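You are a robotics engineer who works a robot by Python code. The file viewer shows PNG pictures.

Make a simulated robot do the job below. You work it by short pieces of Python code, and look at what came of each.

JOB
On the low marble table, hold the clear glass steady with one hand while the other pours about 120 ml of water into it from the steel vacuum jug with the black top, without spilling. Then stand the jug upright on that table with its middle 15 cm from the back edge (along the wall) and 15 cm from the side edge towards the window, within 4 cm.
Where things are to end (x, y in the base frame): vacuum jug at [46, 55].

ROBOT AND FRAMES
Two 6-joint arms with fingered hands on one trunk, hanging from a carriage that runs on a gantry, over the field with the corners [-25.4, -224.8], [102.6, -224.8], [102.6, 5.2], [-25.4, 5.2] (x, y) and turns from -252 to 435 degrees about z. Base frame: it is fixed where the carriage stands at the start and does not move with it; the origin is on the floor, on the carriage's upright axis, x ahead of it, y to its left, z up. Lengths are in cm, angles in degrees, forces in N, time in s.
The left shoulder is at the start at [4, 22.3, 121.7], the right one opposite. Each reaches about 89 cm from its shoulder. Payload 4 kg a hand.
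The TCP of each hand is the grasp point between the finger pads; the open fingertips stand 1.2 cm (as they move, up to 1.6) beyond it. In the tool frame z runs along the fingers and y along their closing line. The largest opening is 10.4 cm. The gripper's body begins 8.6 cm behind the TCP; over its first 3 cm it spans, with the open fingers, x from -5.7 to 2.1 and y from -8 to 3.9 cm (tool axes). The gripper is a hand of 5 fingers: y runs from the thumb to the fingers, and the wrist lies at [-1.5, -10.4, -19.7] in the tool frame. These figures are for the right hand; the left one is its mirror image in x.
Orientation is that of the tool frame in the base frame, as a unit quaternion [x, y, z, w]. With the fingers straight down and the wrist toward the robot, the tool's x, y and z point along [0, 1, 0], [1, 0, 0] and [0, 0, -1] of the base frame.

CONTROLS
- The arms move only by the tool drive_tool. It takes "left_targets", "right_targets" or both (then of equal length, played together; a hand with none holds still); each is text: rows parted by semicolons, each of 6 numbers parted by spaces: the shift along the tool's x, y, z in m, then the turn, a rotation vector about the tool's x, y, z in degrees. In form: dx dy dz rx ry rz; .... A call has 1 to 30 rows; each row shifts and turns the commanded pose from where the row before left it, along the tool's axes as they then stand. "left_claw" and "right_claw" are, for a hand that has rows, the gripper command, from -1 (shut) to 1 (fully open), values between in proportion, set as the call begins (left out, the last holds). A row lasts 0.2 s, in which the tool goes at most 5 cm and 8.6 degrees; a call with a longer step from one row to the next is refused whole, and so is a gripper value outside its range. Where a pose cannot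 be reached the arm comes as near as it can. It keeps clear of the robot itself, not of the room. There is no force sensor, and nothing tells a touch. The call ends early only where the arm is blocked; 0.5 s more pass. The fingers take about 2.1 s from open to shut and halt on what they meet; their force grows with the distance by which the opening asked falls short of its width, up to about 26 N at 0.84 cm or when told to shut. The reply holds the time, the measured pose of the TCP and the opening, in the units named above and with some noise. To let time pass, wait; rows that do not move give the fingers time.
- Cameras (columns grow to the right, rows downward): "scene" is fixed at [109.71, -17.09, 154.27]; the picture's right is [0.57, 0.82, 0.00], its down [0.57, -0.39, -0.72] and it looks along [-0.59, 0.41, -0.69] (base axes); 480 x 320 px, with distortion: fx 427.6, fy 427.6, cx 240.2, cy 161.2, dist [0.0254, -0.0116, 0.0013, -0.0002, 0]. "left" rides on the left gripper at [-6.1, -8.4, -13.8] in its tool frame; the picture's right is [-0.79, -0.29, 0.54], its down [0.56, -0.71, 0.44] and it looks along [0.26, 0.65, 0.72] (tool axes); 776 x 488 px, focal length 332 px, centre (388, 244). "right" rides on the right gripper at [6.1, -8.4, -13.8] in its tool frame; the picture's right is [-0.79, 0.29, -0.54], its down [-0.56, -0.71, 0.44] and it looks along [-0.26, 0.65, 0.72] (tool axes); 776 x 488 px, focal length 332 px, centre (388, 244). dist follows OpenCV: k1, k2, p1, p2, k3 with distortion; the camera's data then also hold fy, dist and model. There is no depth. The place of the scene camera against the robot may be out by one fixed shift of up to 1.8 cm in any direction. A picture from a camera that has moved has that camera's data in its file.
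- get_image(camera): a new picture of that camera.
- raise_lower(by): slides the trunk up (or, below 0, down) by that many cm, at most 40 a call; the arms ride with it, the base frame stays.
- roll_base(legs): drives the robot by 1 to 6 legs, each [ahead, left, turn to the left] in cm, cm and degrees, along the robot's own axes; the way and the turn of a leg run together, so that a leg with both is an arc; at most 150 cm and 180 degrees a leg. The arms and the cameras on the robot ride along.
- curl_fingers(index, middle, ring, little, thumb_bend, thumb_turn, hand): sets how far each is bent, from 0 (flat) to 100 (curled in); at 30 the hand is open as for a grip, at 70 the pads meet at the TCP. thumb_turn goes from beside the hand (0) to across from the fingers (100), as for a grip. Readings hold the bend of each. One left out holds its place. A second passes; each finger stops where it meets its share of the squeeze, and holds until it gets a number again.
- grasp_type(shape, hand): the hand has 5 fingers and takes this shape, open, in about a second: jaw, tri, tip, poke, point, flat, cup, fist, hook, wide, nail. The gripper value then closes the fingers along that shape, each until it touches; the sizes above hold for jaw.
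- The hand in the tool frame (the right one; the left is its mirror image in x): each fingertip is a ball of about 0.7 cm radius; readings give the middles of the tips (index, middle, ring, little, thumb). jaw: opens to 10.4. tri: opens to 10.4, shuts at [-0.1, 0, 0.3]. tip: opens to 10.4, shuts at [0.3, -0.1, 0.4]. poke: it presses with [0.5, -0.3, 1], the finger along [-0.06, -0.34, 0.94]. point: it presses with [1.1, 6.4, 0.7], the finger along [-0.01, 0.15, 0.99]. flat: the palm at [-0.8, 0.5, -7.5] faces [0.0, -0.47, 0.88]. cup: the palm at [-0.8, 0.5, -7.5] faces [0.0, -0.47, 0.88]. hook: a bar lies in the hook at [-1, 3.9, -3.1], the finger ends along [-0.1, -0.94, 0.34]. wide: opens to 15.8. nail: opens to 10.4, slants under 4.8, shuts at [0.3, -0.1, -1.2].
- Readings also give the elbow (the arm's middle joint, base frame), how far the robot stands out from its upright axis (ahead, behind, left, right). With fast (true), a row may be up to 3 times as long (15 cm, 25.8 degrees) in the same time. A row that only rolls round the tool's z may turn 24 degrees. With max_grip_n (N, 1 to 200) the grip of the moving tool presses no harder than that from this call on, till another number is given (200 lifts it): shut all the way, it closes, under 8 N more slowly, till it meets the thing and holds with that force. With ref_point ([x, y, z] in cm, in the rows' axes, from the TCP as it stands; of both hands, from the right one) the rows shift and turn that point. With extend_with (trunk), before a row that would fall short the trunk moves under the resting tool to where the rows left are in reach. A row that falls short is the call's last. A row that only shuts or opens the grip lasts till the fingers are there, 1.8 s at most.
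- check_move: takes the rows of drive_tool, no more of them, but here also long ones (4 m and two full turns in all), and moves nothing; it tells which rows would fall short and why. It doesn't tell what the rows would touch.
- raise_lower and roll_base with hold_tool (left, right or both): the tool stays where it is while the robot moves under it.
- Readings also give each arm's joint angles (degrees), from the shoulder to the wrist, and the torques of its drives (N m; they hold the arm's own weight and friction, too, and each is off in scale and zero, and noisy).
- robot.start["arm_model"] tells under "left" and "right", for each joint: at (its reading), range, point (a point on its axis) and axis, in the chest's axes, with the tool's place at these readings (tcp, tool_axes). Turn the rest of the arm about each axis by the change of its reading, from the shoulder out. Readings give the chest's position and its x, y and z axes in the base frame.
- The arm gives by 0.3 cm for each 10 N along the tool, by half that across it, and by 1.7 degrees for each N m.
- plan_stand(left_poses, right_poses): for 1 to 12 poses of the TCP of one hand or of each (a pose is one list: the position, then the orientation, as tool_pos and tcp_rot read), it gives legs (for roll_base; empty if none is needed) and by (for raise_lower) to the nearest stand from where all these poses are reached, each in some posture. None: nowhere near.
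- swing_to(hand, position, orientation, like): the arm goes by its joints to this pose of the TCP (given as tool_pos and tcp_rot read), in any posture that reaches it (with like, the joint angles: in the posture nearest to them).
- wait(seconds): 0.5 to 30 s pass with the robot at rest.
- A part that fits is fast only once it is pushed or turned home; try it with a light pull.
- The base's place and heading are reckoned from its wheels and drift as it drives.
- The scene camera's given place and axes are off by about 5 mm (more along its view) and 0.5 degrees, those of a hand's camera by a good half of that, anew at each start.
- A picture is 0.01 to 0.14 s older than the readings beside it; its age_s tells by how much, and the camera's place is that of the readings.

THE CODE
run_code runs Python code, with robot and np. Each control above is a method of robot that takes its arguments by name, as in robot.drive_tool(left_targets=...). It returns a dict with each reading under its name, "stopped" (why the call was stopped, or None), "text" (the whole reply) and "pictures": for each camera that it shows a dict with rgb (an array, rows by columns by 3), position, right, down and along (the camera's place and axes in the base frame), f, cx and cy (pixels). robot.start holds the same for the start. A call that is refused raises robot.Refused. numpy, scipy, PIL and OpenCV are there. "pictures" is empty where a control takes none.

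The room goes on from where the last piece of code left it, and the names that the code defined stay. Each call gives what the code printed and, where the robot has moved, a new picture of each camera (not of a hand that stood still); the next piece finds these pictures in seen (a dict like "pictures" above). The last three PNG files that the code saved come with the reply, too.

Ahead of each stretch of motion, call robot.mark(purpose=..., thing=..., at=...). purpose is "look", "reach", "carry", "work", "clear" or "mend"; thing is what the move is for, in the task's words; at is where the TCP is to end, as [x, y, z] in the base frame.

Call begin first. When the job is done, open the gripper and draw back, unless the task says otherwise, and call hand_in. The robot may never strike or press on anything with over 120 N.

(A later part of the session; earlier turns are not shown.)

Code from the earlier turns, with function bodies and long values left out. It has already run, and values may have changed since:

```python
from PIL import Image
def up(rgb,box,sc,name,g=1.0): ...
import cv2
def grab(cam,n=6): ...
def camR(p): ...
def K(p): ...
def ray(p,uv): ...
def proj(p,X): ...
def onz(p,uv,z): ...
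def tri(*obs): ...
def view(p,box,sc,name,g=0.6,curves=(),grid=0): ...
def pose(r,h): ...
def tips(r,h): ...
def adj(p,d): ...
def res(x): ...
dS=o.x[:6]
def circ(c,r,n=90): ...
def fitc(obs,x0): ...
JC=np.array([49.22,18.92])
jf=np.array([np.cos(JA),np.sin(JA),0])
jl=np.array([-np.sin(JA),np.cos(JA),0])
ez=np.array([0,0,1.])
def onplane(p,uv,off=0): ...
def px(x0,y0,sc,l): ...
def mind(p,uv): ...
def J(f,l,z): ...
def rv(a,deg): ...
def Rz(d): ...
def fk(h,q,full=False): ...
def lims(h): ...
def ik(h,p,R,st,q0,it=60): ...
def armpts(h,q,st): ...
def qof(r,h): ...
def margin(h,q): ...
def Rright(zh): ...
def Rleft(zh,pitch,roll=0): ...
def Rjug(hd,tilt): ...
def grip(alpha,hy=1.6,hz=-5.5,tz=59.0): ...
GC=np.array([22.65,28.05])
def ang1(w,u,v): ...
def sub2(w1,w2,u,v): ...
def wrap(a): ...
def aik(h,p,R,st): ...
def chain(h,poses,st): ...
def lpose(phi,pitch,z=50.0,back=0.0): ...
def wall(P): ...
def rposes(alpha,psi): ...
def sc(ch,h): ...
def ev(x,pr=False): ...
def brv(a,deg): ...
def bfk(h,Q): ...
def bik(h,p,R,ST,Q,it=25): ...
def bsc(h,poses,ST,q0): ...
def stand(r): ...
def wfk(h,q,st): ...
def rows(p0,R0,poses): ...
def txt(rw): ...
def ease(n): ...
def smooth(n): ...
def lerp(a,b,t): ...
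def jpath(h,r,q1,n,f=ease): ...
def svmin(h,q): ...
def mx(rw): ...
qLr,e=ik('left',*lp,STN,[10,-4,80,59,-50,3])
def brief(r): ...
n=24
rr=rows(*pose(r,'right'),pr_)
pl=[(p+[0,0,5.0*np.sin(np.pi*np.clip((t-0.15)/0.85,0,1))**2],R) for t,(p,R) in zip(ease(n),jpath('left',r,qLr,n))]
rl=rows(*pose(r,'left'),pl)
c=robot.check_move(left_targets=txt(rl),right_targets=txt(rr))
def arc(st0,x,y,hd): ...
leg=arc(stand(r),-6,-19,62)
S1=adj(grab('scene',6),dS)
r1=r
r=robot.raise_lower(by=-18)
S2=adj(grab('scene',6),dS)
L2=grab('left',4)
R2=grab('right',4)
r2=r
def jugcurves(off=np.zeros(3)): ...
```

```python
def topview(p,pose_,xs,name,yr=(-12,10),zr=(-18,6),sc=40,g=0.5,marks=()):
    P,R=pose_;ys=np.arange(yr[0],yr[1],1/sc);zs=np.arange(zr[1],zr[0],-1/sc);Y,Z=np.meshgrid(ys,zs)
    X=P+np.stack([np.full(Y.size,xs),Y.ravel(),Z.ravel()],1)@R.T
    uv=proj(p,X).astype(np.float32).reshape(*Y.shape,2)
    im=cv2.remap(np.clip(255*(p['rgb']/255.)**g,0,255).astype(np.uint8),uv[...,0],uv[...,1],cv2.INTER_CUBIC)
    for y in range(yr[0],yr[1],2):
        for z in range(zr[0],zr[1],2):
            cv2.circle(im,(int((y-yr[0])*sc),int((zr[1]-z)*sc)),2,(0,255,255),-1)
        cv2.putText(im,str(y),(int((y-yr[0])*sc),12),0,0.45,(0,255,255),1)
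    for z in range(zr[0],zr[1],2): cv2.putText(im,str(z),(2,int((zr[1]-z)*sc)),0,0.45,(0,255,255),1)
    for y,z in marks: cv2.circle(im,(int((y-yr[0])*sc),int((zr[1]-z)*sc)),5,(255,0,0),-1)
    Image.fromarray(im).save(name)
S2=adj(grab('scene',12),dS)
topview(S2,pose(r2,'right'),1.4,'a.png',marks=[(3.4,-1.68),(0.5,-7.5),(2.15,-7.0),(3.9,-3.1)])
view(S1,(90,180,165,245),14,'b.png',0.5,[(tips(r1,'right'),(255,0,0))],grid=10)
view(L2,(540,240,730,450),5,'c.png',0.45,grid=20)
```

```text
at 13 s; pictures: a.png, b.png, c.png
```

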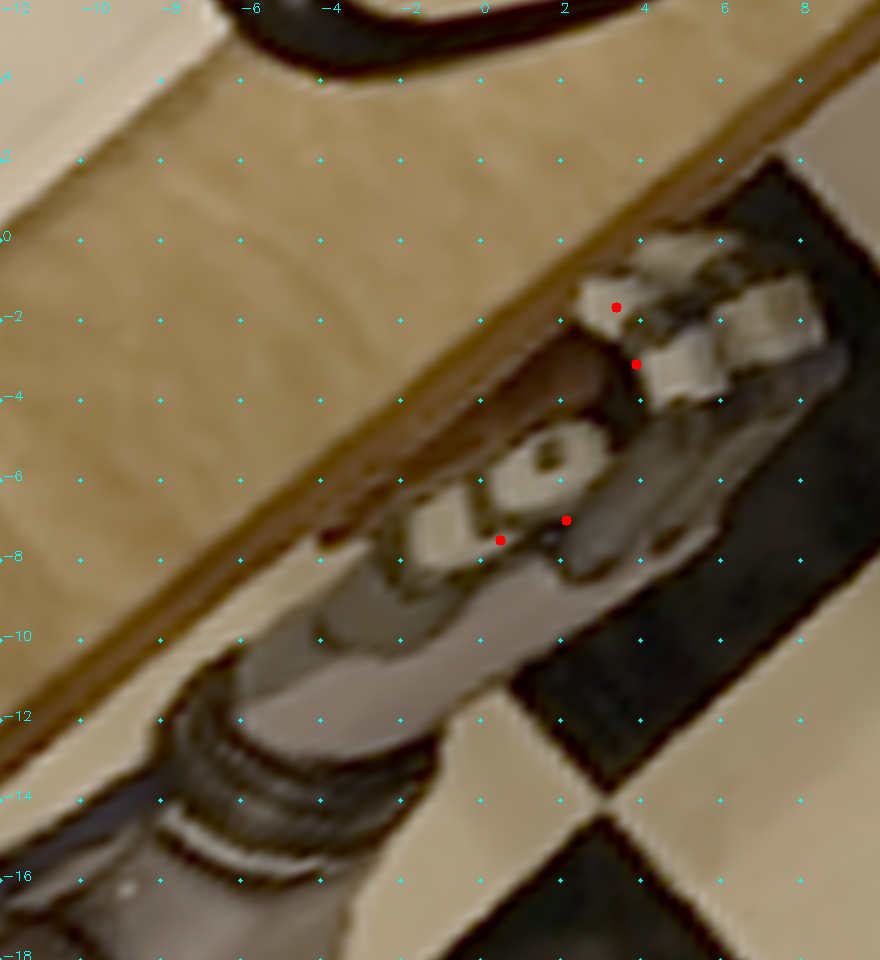

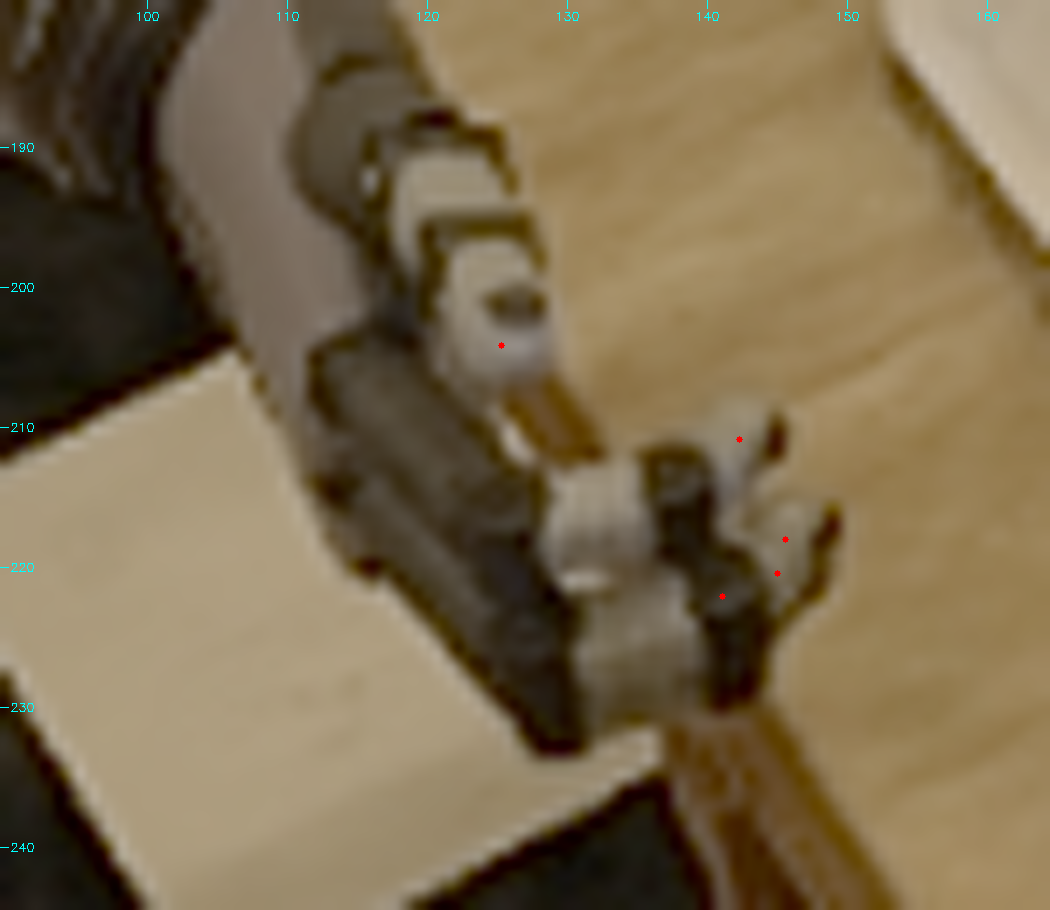

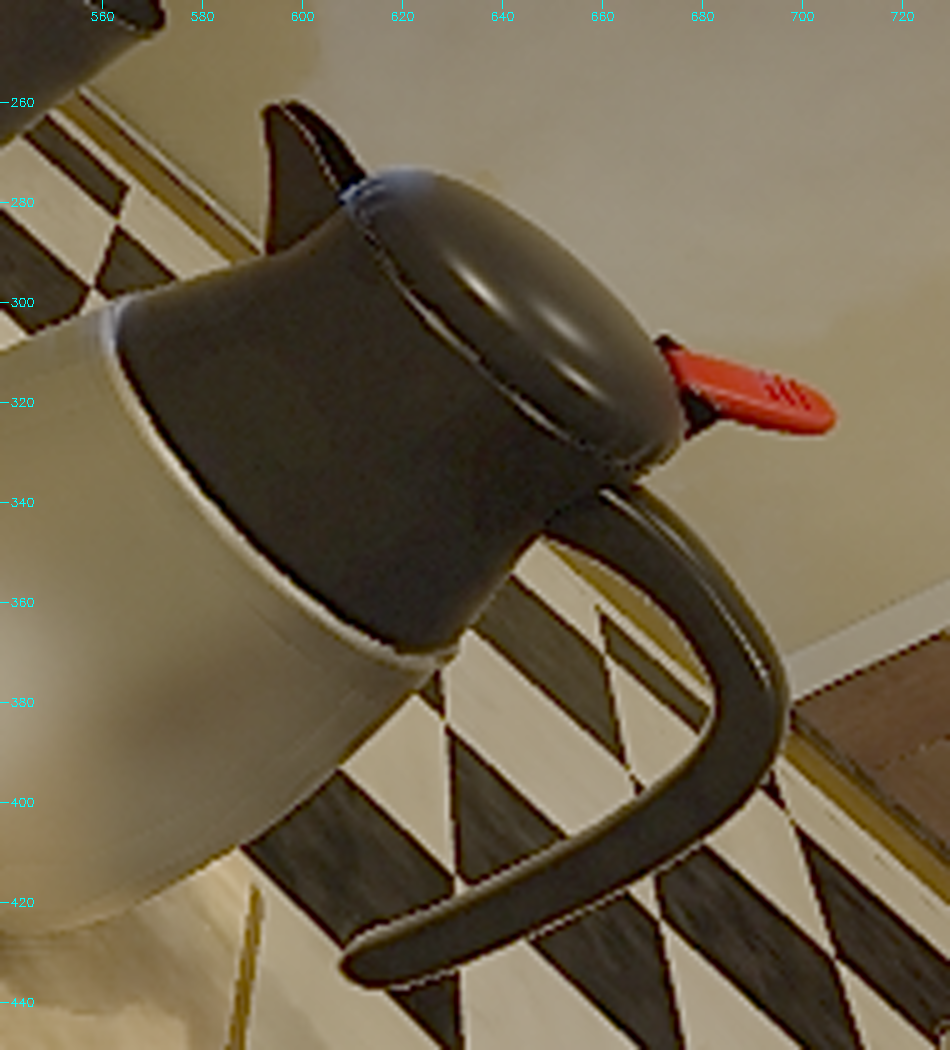

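```python
HLo2=px(540,240,5,[(640,487),(690,530),(740,600),(775,670),(790,720),(775,780),(730,830),(650,878),(550,928),(450,972),(385,990),(345,970)])
HLi2=px(540,240,5,[(540,537),(600,565),(660,612),(700,665),(712,715),(690,760),(630,803),(540,848),(450,890),(370,925)])
for n,l in[('o',HLo2),('i',HLi2)]: print(n,np.array([onplane(L2,u) for u in l]).T)
view(R2,(180,320,500,488),4,'a.png',0.4,grid=20)
def hproj(p,uv):
    o,v=ray(p,uv);c=np.r_[JC,0]-jf*11.4;vh=v[:2]/np.linalg.norm(v[:2]);t=((c-o)[:2]@vh)/np.linalg.norm(v[:2]);X=o+t*v
    return (X-c)@jf,(X-c)@jl,X[2]
for u in px(0,0,2,[(600,708),(700,742),(800,790),(900,845),(620,800),(700,833),(800,880),(890,930),(941,925)]): print(np.round(hproj(R2,u),2))
print(R2['position'],(np.r_[45.9,8,56]-R2['position'])@np.array([jf,jl,ez]).T)
```

```text
o [[ -4.6   -5.89  -7.62  -9.17 -10.17 -11.1  -11.63 -11.86 -11.98 -12.   -11.79 -11.03]
 [ 64.62  64.72  64.37  63.77  63.19  61.95  60.32  58.01  55.13  52.14  50.27  49.68]]
i [[ -4.46  -5.62  -7.09  -8.42  -9.42 -10.04 -10.32 -10.38 -10.39 -10.34]
 [ 61.96  62.55  62.8   62.59  61.95  60.79  58.93  56.35  53.66  51.15]]
[-0.43 -0.49 63.07]
[-0.76 -0.82 60.14]
[-0.89 -0.94 56.69]
[-0.91 -0.96 52.76]
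[ 0.62  0.86 61.41]
[ 0.53  0.72 58.96]
[ 0.48  0.63 55.55]
[ 0.52  0.7  52.08]
[ 0.07  0.09 50.29]
[30.38 -2.29 67.17] [ 14.38 -11.83 -11.17]
at 13 s; pictures: a.png
```

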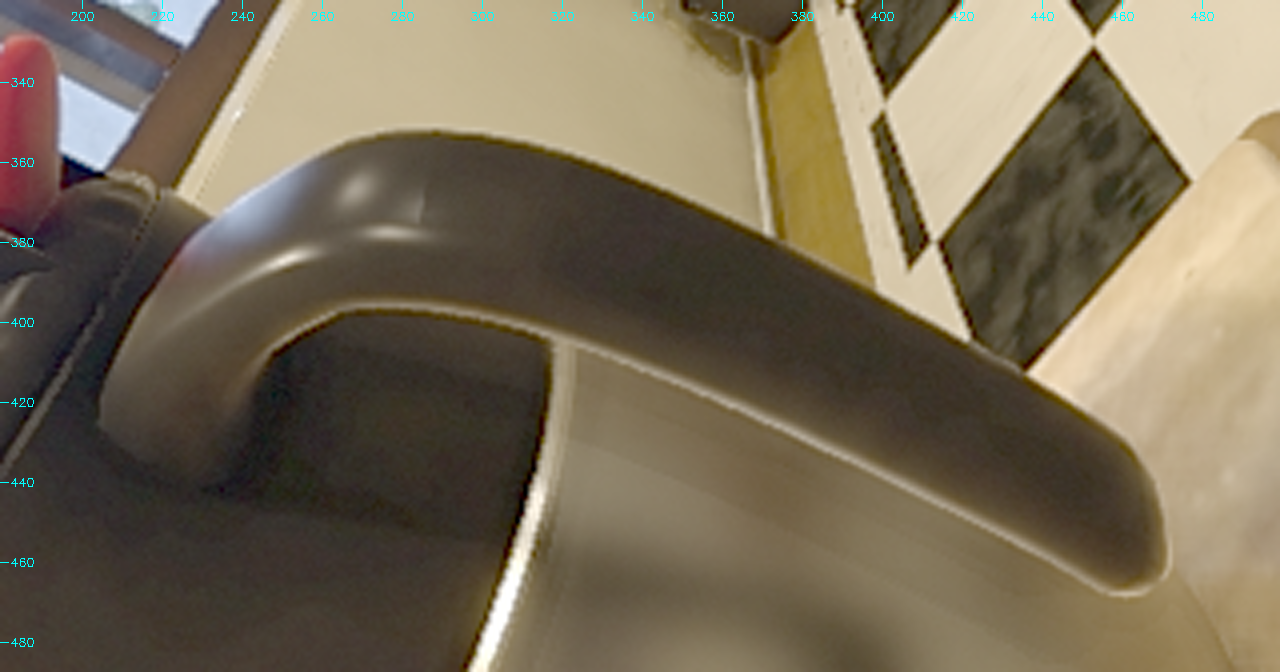

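```python
dv=np.array([0,0.883,0.47]);nv=np.array([0,-0.47,0.883])
H0=np.r_[JC,0]-jf*11.35
def hookpose(d,n,z,alpha=28):
    R=Rright(73-alpha);return H0+[0,0,z]-R@(d*dv+n*nv),R
p,R=pose(r,'right');hh=R.T@(H0-p);print('handle now d,n',hh@dv,hh@nv)
from scipy.interpolate import PchipInterpolator as PC
kn=np.array([[0,hh@dv,hh@nv,p[2],22.5],[0.4,-2.1,-0.5,59.9,27],[0.75,-2.0,-4.2,59.6,28],[1,-1.35,-5.45,59.6,28]])
f=PC(kn[:,0],kn[:,1:]);ps=[hookpose(*f(t)) for t in np.arange(1,13)/12]
rr=rows(p,R,ps);print(mx(rr),ps[-1][0])
c=robot.check_move(right_targets=txt(rr));print(c['text']);assert 'short' not in c['text']
robot.mark(purpose='reach',thing='steel vacuum jug',at=ps[-1][0].round(1).tolist())
r=robot.drive_tool(right_targets=txt(rr));brief(r);cmdR=ps[-1]
S3=adj(grab('scene',6),dS);L3=grab('left',4);R3=grab('right',4);r3=r
view(S3,(130,190,270,300),8,'a.png',0.5,[(tips(r,'right'),(255,0,0))]+jugcurves(),grid=10)
view(L3,(540,290,776,488),5,'b.png',0.5,[(tips(r,'right'),(255,0,0))]+jugcurves(),grid=20)
```

```text
handle now d,n -0.6631584384055196 4.76255711108582
(np.float64(1.3121850819557772), np.float64(1.1383064450173819)) [48.78 12.89 59.6 ]
every row is in reach
right fingertips at the last pose, as now bent (base frame): [[49.9, 9.4, 60.4], [50.6, 9.5, 58.5], [49.8, 9.5, 56.6], [48.1, 9.3, 54.7], [49.2, 6.4, 64.4]]
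t 16.1 stopped None stand [ -5.92 -18.84  61.03 103.73]
left [9.2, 35.69, 66.62] [0.213, 0.816, -0.136, 0.519] w 10.38 q [10.0, 10.1, 0.0, 99.7, 63.9, -61.9, 21.0] tq [9.04, 1.91, 2.13, 7.03, 0.19, 1.0, 0.23]
right [48.69, 12.88, 59.49] [0.655, 0.268, 0.654, -0.269] w 4.0 q [2.0, -8.1, 0.0, 83.3, 78.6, 54.5, 5.8] tq [9.73, -1.95, 0.1, 6.56, -0.93, 0.07, -0.14]
at 16 s; pictures: scene, right, a.png, b.png
```

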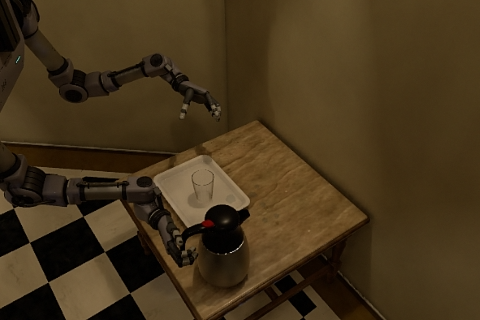

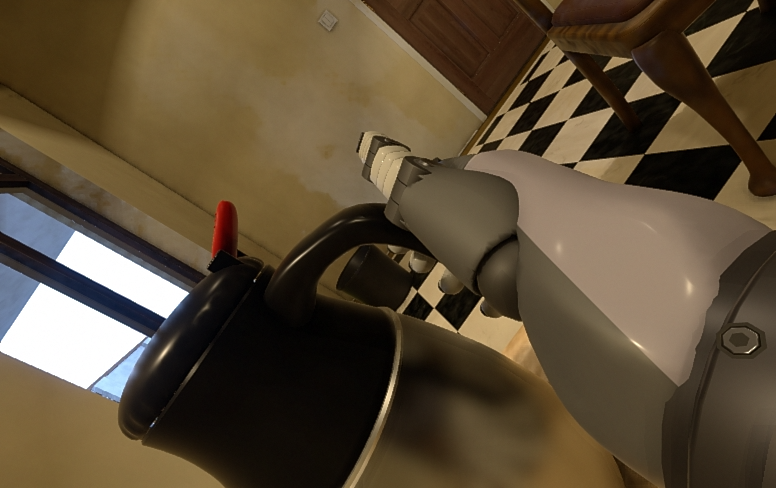

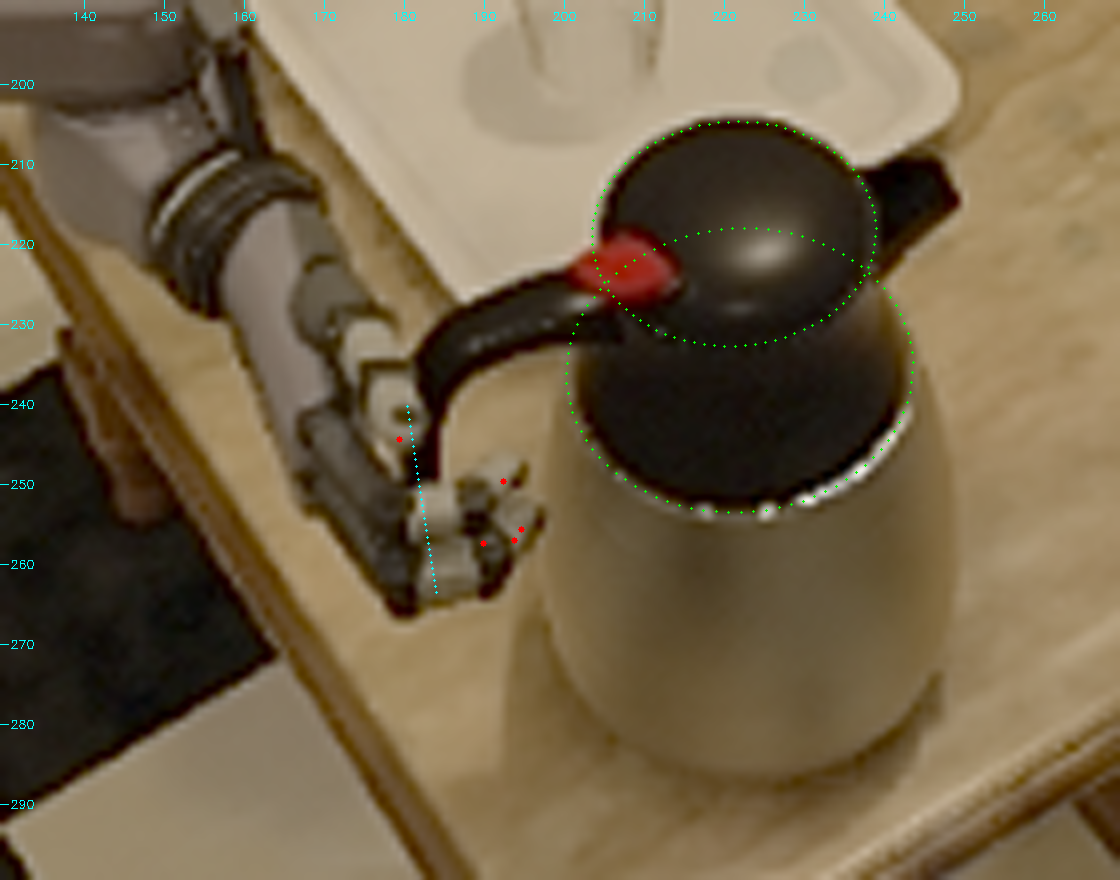

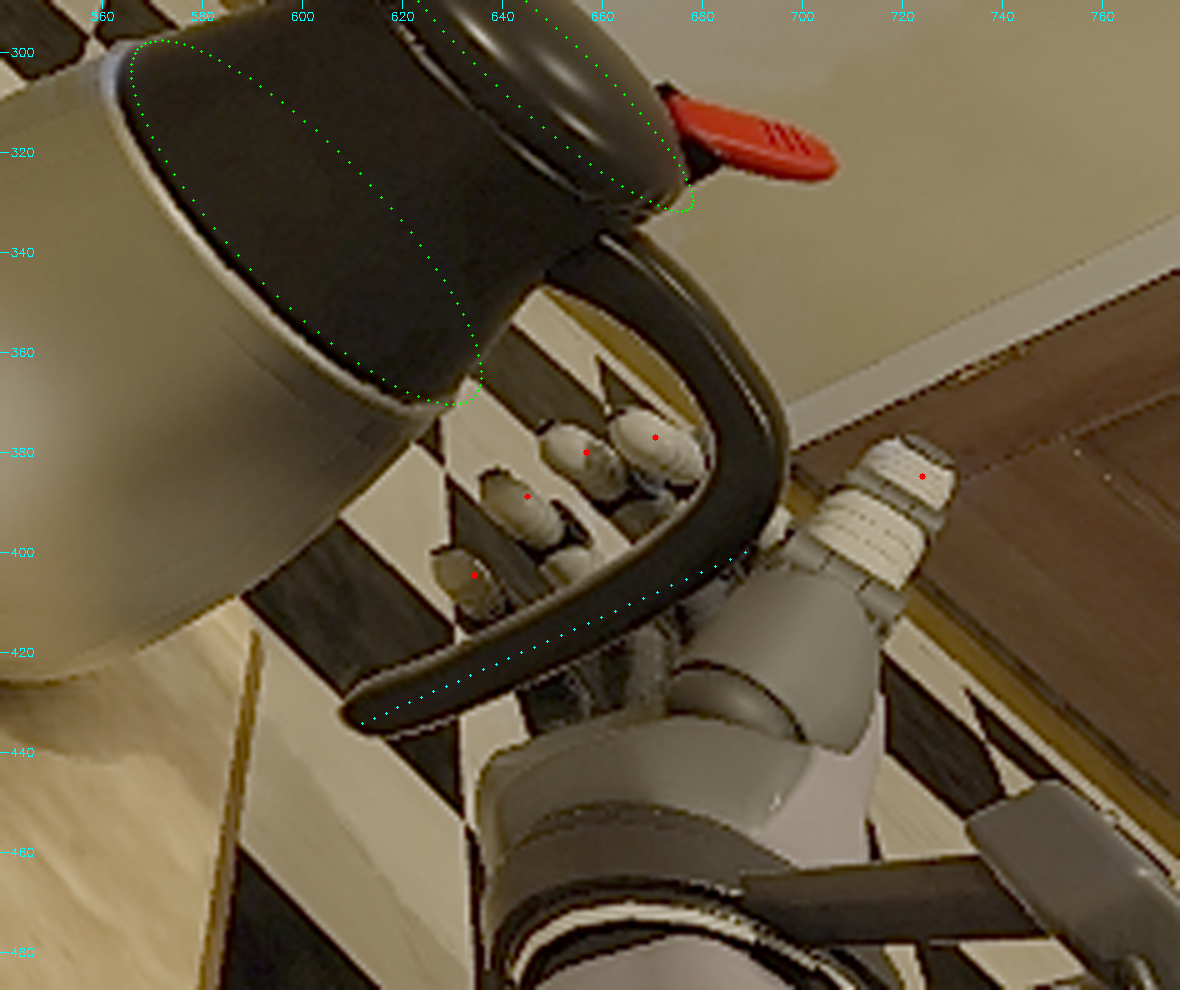

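```python
def dn(r): 
    T=np.array(r['right_fingertips']);print('bend',r['right_bend'],'w',r['right_gripper_width']);print(np.c_[T,T@dv,T@nv])
def gripview(r):
    global Sx,Lx,Rx
    Sx=adj(grab('scene',6),dS);Lx=grab('left',4);Rx=grab('right',3)
    view(Sx,(130,190,270,300),8,'a.png',0.5,[(tips(r,'right'),(255,0,0))]+jugcurves(),grid=10)
    view(Lx,(540,290,776,488),5,'b.png',0.5,[(tips(r,'right'),(255,0,0))]+jugcurves(),grid=20)
Z='0 0 0 0 0 0'
dn(r)
r=robot.drive_tool(right_targets=Z,right_claw=0.0);brief(r);dn(r);gripview(r)
```

```text
bend [59.0, 53.0, 58.0, 67.0, 76.0, 13.0] w 4.0
[[ 0.85  3.26 -1.58  2.14 -2.93]
 [-1.03  3.73 -0.99  2.83 -2.63]
 [-2.8   3.07 -1.56  1.98 -2.82]
 [-4.83  2.1  -3.06  0.42 -3.69]
 [ 4.81  4.91 -4.21  2.36 -6.03]]
t 17.4 stopped None stand [ -5.89 -18.85  61.03 103.73]
left [9.24, 35.67, 66.61] [0.213, 0.816, -0.137, 0.52] w 10.38 q [10.0, 10.1, 0.0, 99.7, 63.9, -61.9, 21.0] tq [8.9, 2.23, 2.3, 6.89, 0.14, 1.0, 0.19]
right [48.72, 12.91, 59.46] [0.653, 0.27, 0.655, -0.269] w 2.06 q [2.0, -8.0, 0.0, 83.2, 78.5, 54.3, 5.9] tq [9.8, -2.34, 0.16, 7.14, -0.77, -0.1, -0.23]
bend [80.0, 78.0, 79.0, 80.0, 80.0, 14.0] w 2.06
[[ 0.86  1.15 -3.29 -0.53 -3.45]
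 [-0.99  1.26 -2.82 -0.21 -3.08]
 [-2.73  0.88 -3.34 -0.79 -3.36]
 [-4.49  0.61 -4.34 -1.5  -4.12]
 [ 4.28  5.14 -4.28  2.53 -6.2 ]]
at 17 s; pictures: scene, right, a.png, b.png
```

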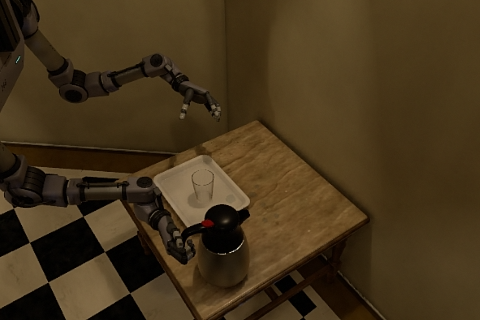

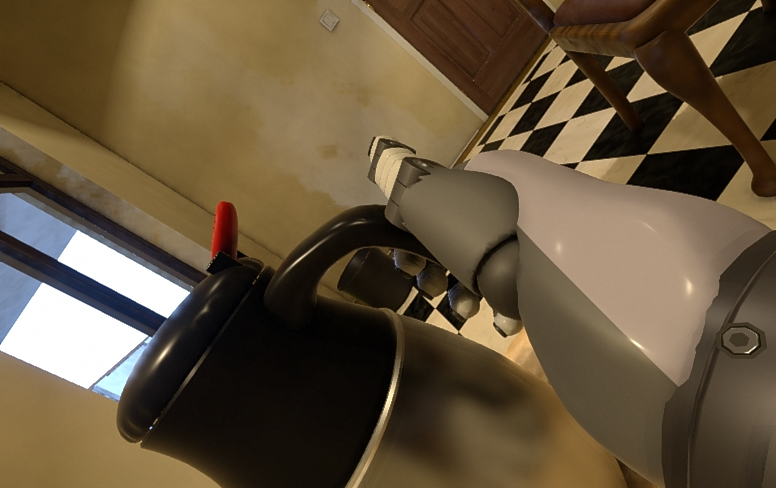

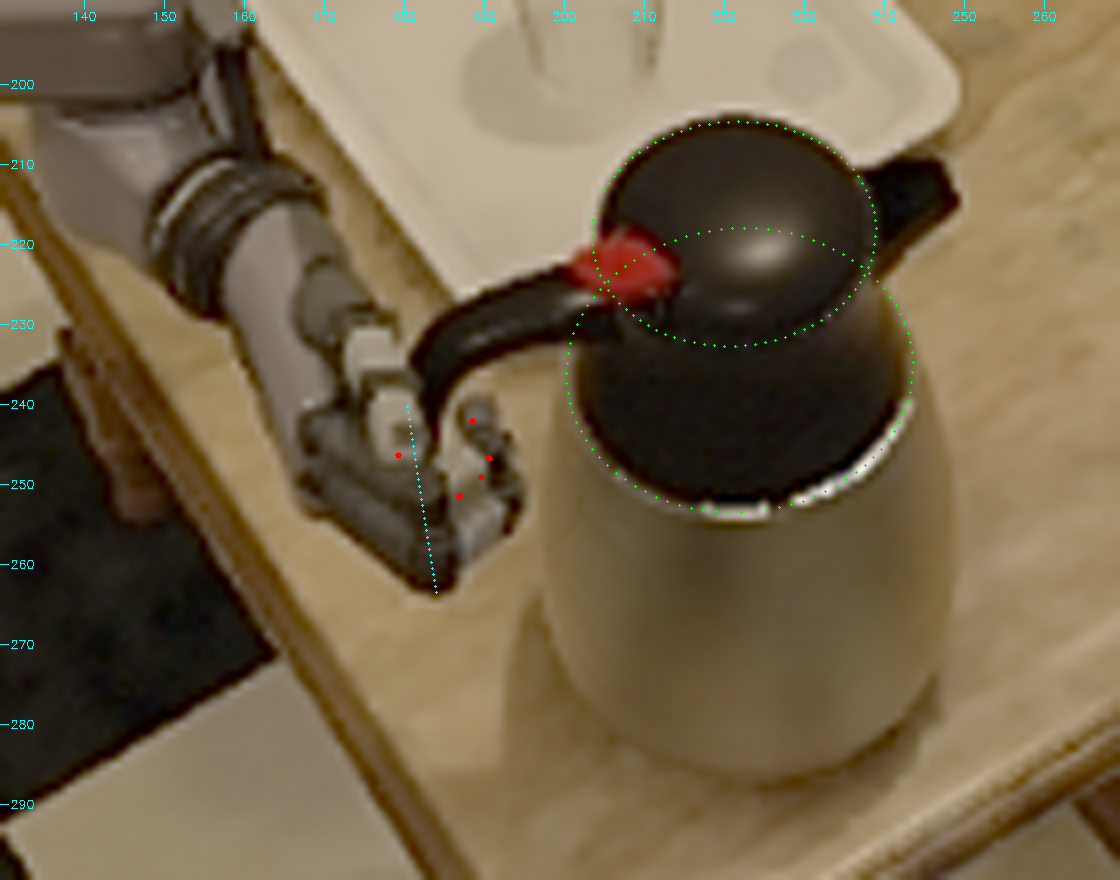

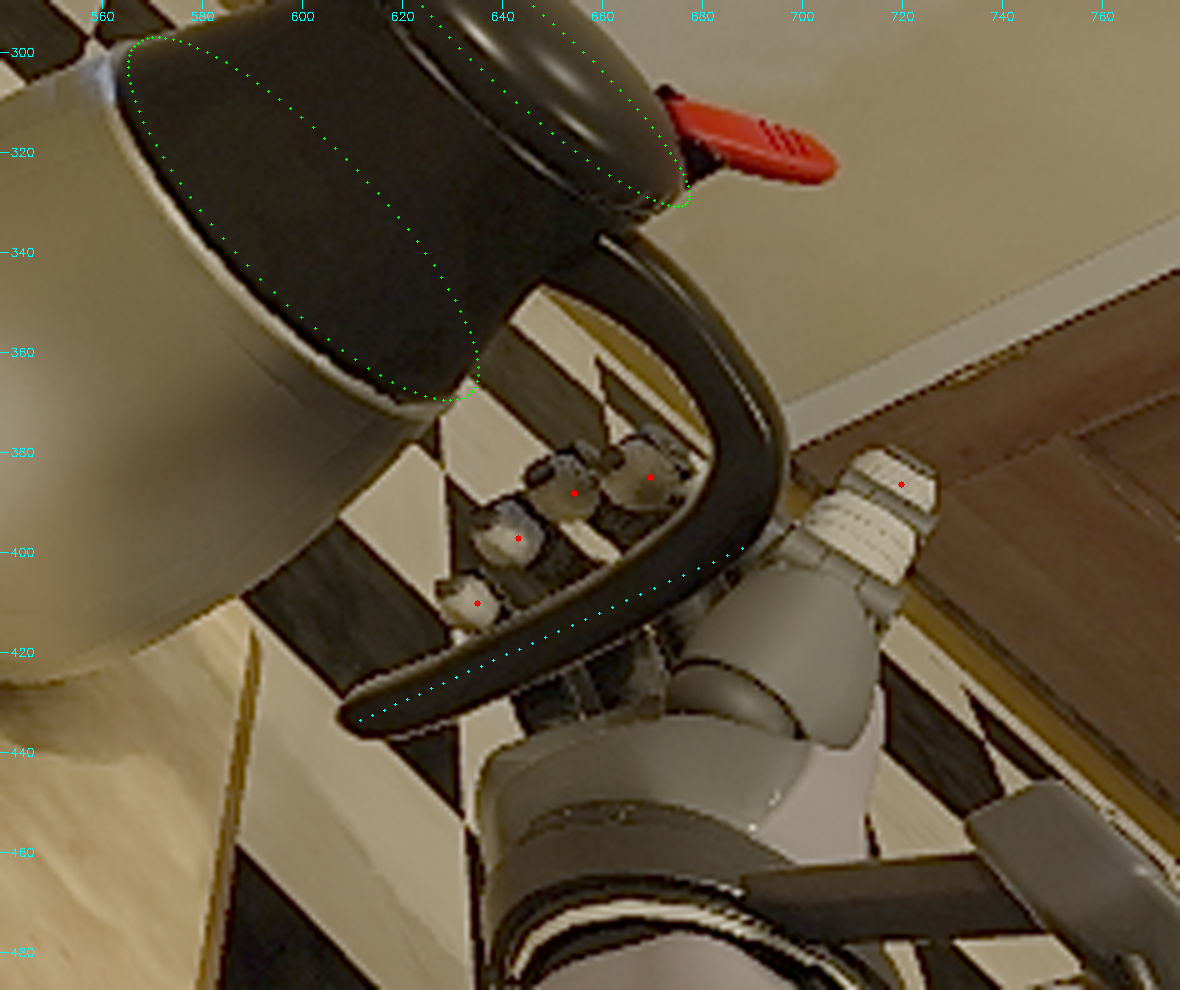

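```python
r=robot.drive_tool(right_targets=Z,right_claw=-1.0);brief(r);dn(r);gripview(r)
```

```text
t 18.3 stopped None stand [ -5.88 -18.84  61.03 103.73]
left [9.41, 35.63, 66.72] [0.213, 0.816, -0.137, 0.52] w 10.38 q [10.0, 10.1, 0.0, 99.7, 63.9, -61.9, 21.0] tq [9.02, 1.97, 2.15, 7.39, 0.17, 1.0, 0.25]
right [48.76, 12.93, 59.46] [0.653, 0.27, 0.655, -0.269] w 1.51 q [2.0, -8.0, 0.0, 83.2, 78.4, 54.3, 5.9] tq [9.63, -2.17, 0.02, 7.59, -0.7, -0.11, -0.14]
bend [86.0, 84.0, 83.0, 82.0, 83.0, 14.0] w 1.51
[[ 0.67  0.74 -3.94 -1.2  -3.83]
 [-1.05  0.78 -3.65 -1.03 -3.59]
 [-2.7   0.41 -3.96 -1.5  -3.69]
 [-4.47  0.52 -4.68 -1.74 -4.38]
 [ 3.89  5.21 -4.41  2.53 -6.34]]
at 18 s; pictures: scene, right, a.png, b.png
```

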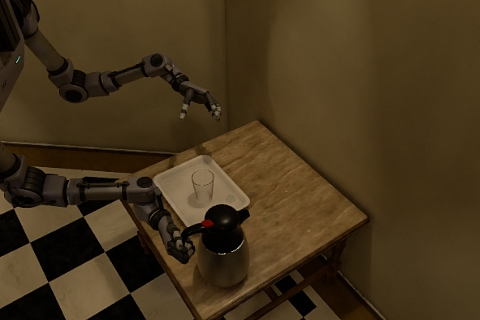

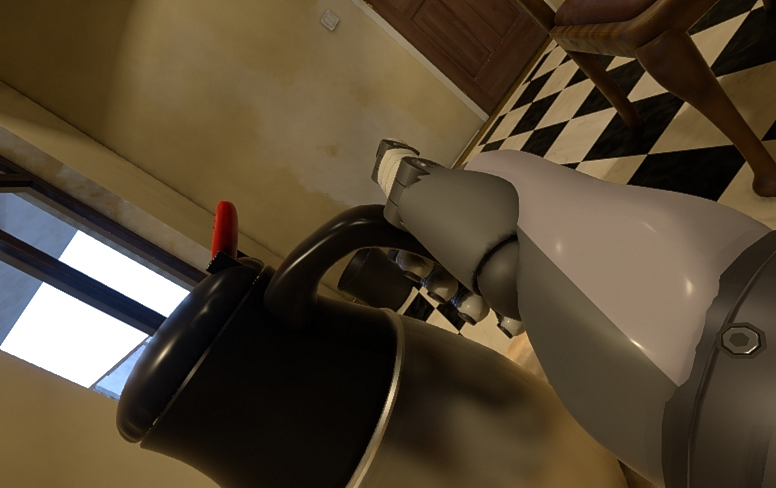

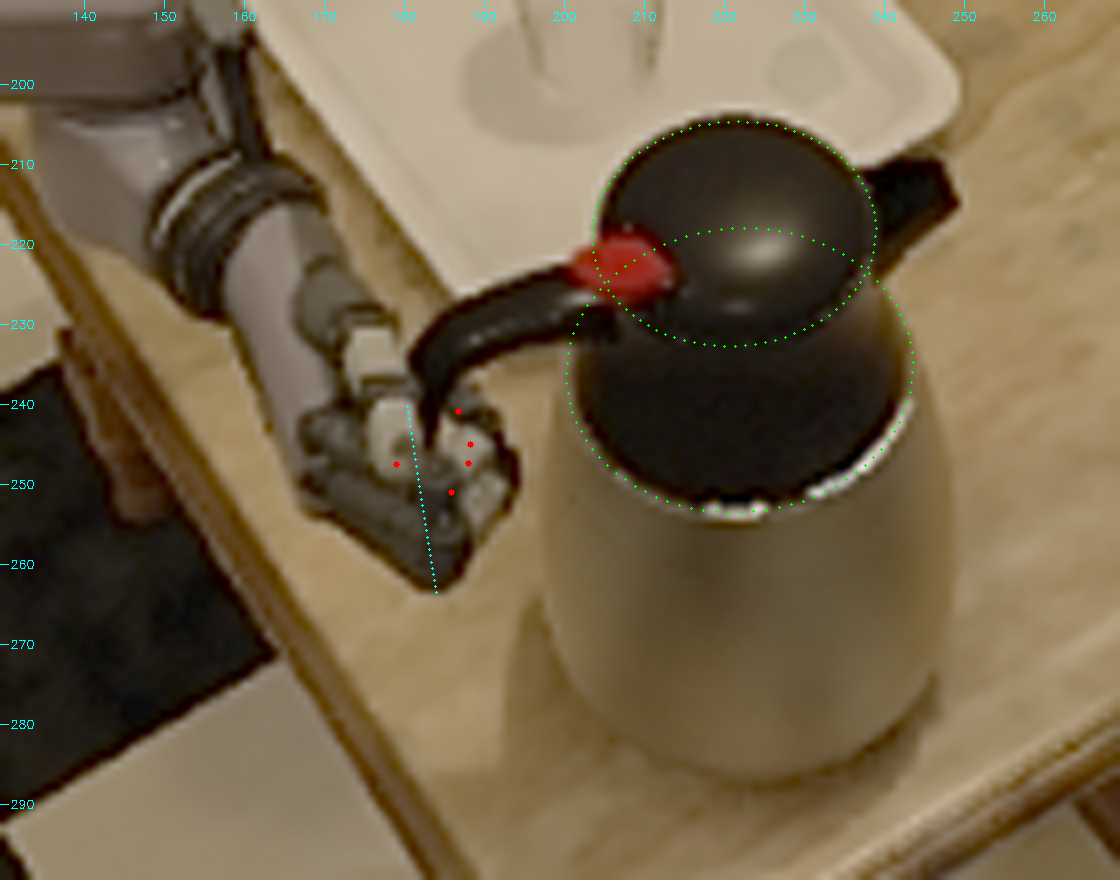

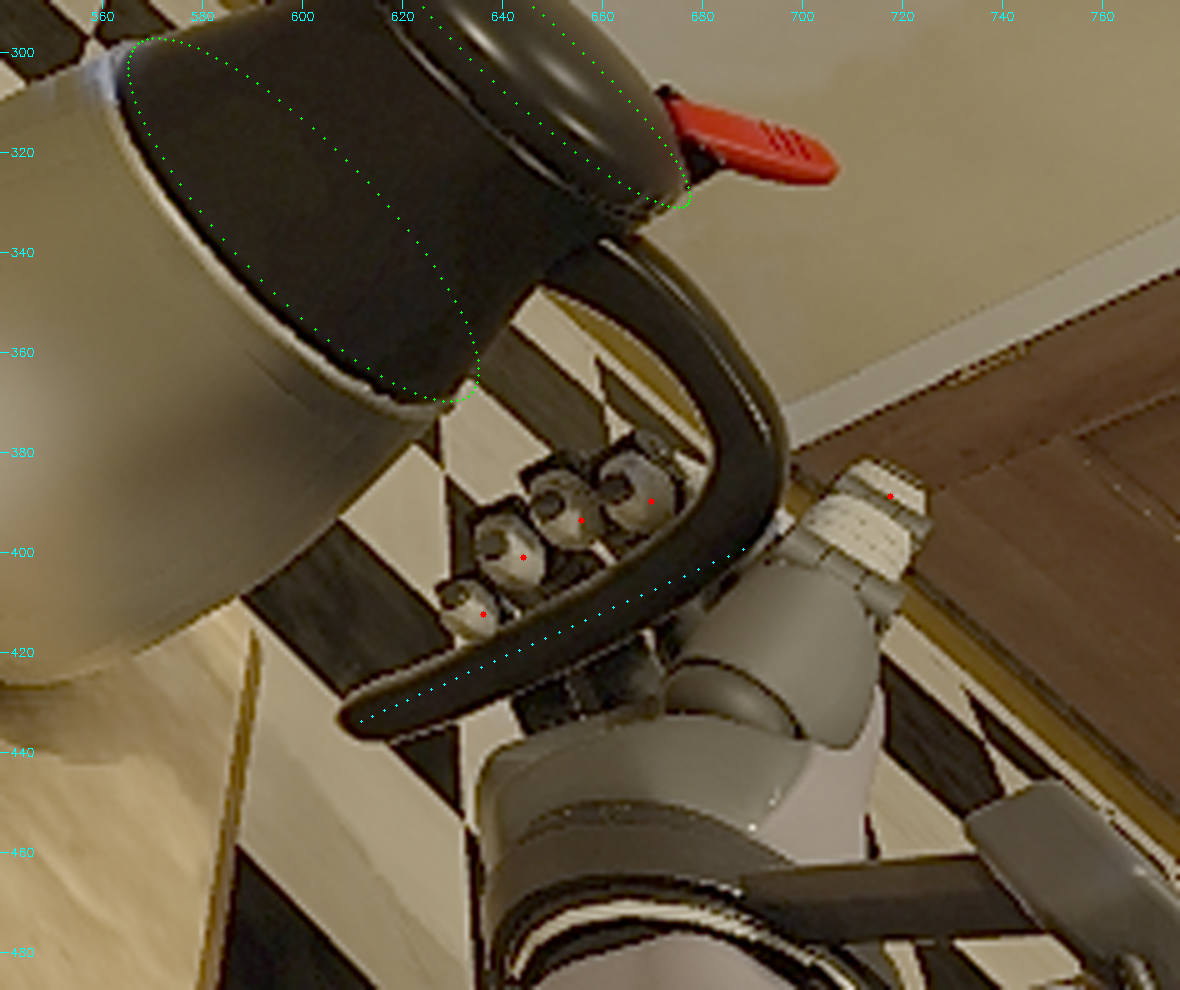

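```python
R4=Rx;L4=Lx;r4=r
def go(right=None,left=None,check=True,**kw):
    global r,cmdR,cmdL
    a={}
    if right is not None: a['right_targets']=txt(rows(*cmdR,right))
    if left is not None: a['left_targets']=txt(rows(*cmdL,left))
    if check:
        c=robot.check_move(**a)
        if 'short' in c['text']: print(c['text']);raise RuntimeError('short')
    r=robot.drive_tool(**a,**kw)
    if right is not None: cmdR=right[-1]
    if left is not None: cmdL=left[-1]
    if r['stopped']: print('STOPPED',r['stopped'])
    return r
cmdL=pose(r,'left')
robot.mark(purpose='carry',thing='steel vacuum jug',at=(cmdR[0]+[0,0,3]).round(1).tolist())
go(right=[(cmdR[0]+[0,0,3*t],cmdR[1]) for t in smooth(8)]);brief(r);dn(r);gripview(r)
```

```text
t 20.4 stopped None stand [ -6.02 -18.86  61.03 103.71]
left [9.17, 35.68, 66.55] [0.212, 0.816, -0.137, 0.519] w 10.38 q [10.0, 10.1, 0.0, 99.8, 63.9, -61.9, 21.0] tq [8.88, 1.71, 2.45, 7.36, 0.19, 1.0, 0.24]
right [48.54, 12.83, 62.43] [0.655, 0.27, 0.654, -0.266] w 0.56 q [0.4, -8.4, 0.0, 90.5, 82.2, 53.4, -1.4] tq [14.41, 0.14, -0.24, 12.35, -2.27, -0.07, 0.45]
bend [91.0, 97.0, 93.0, 86.0, 82.0, 14.0] w 0.56
[[ 0.64 -0.17 -4.57 -2.3  -3.96]
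 [-1.02  0.33 -5.44 -2.27 -4.96]
 [-2.69  0.11 -5.48 -2.48 -4.89]
 [-4.47 -0.03 -5.09 -2.42 -4.48]
 [ 3.89  5.21 -4.41  2.53 -6.34]]
at 20 s; pictures: scene, right, a.png, b.png
```

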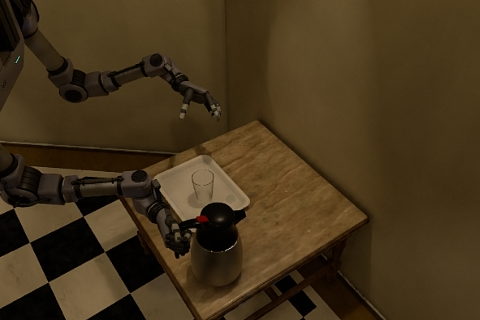

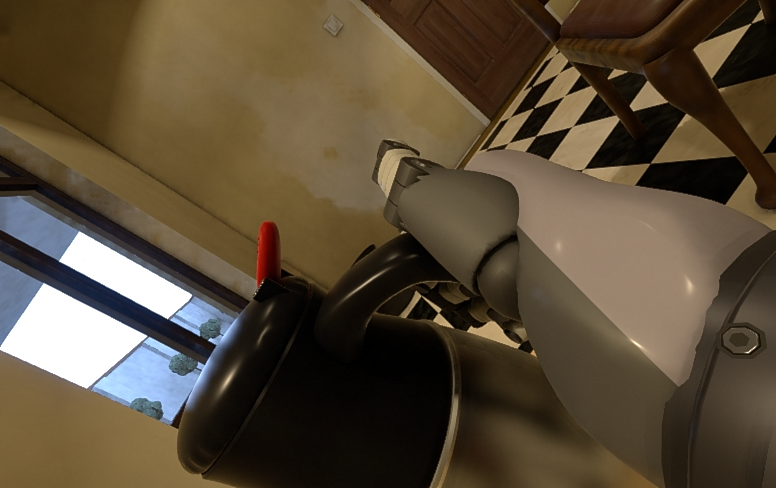

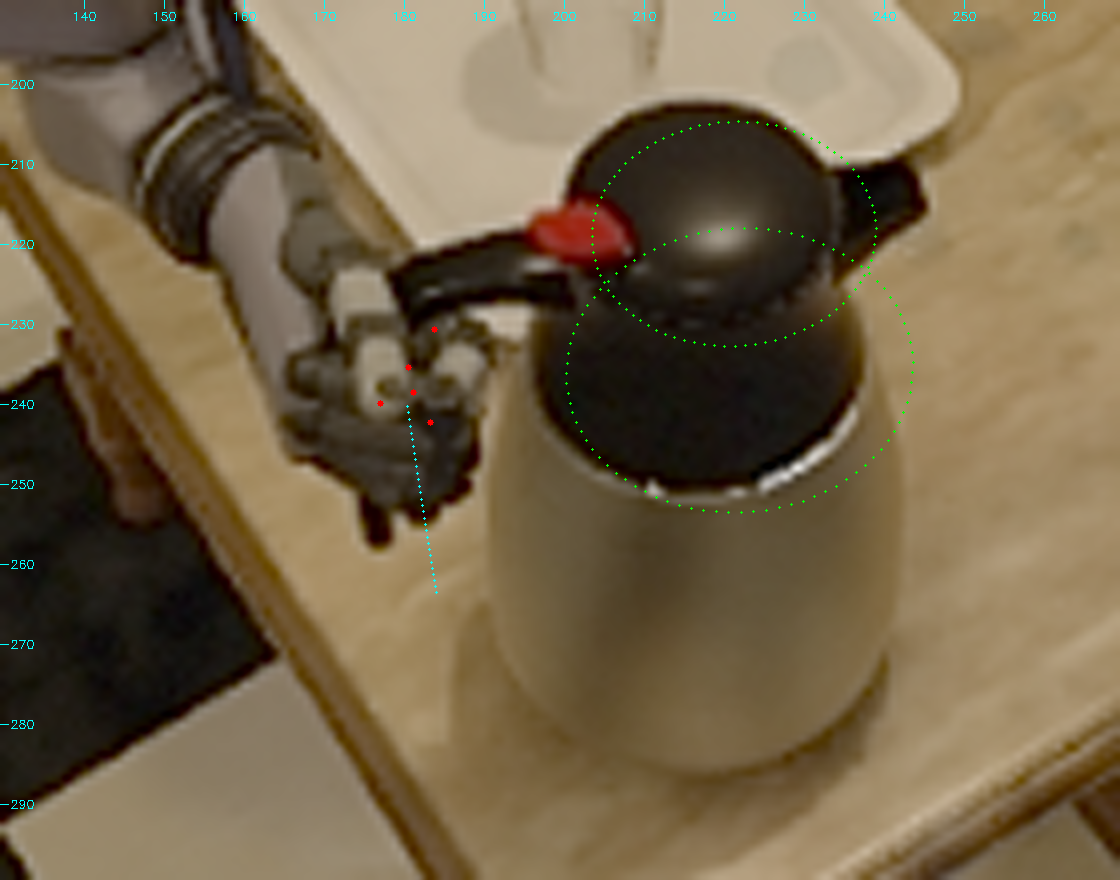

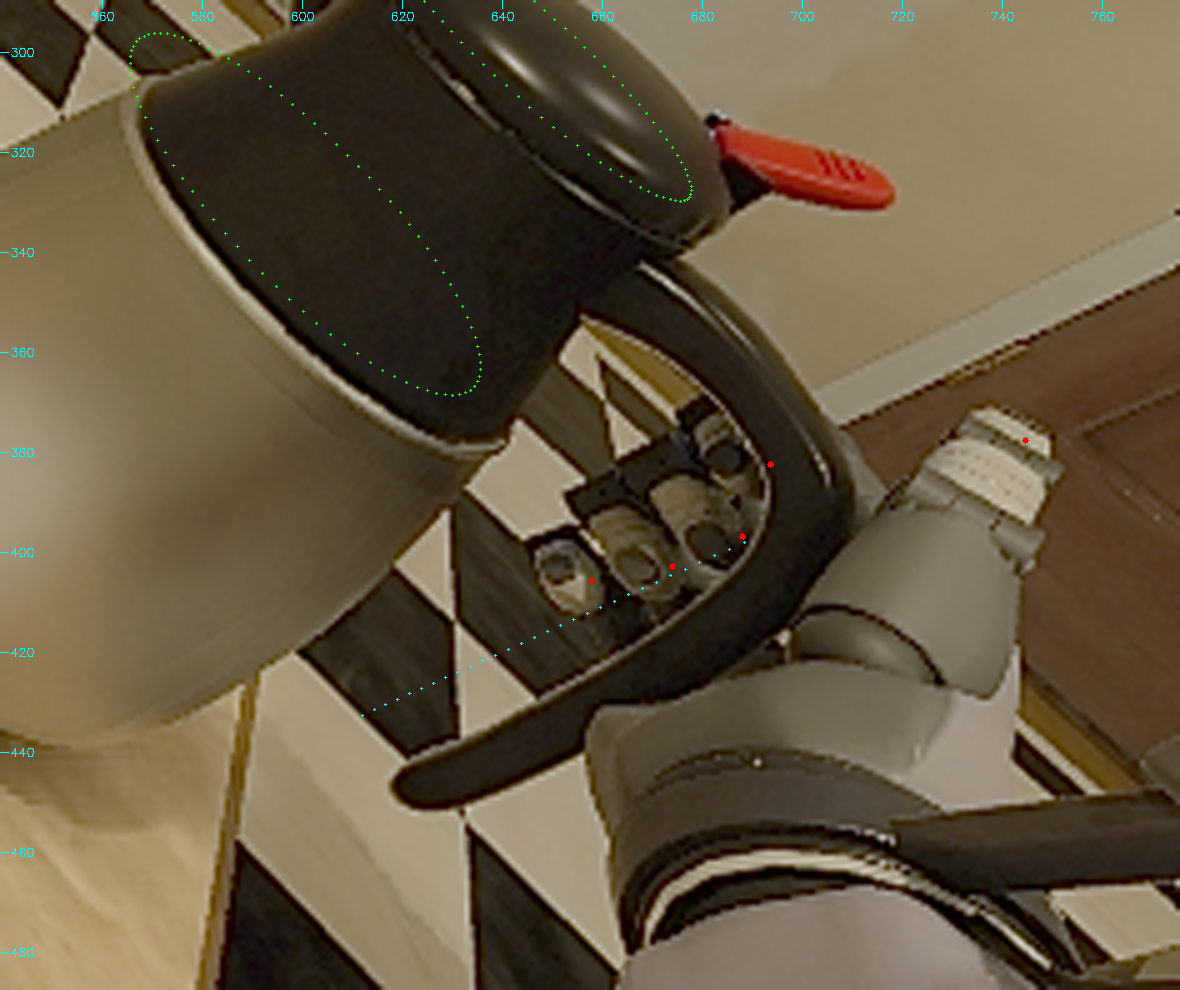

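```python
S5,L5,R5,r5=Sx,Lx,Rx,r
view(L5,(470,230,776,488),4,'a.png',0.5,grid=20)
view(R5,(160,180,560,488),3,'b.png',0.4,grid=20)
view(R4,(100,180,560,488),3,'c.png',0.4,grid=20)
```

```text
at 20 s; pictures: a.png, b.png, c.png
```

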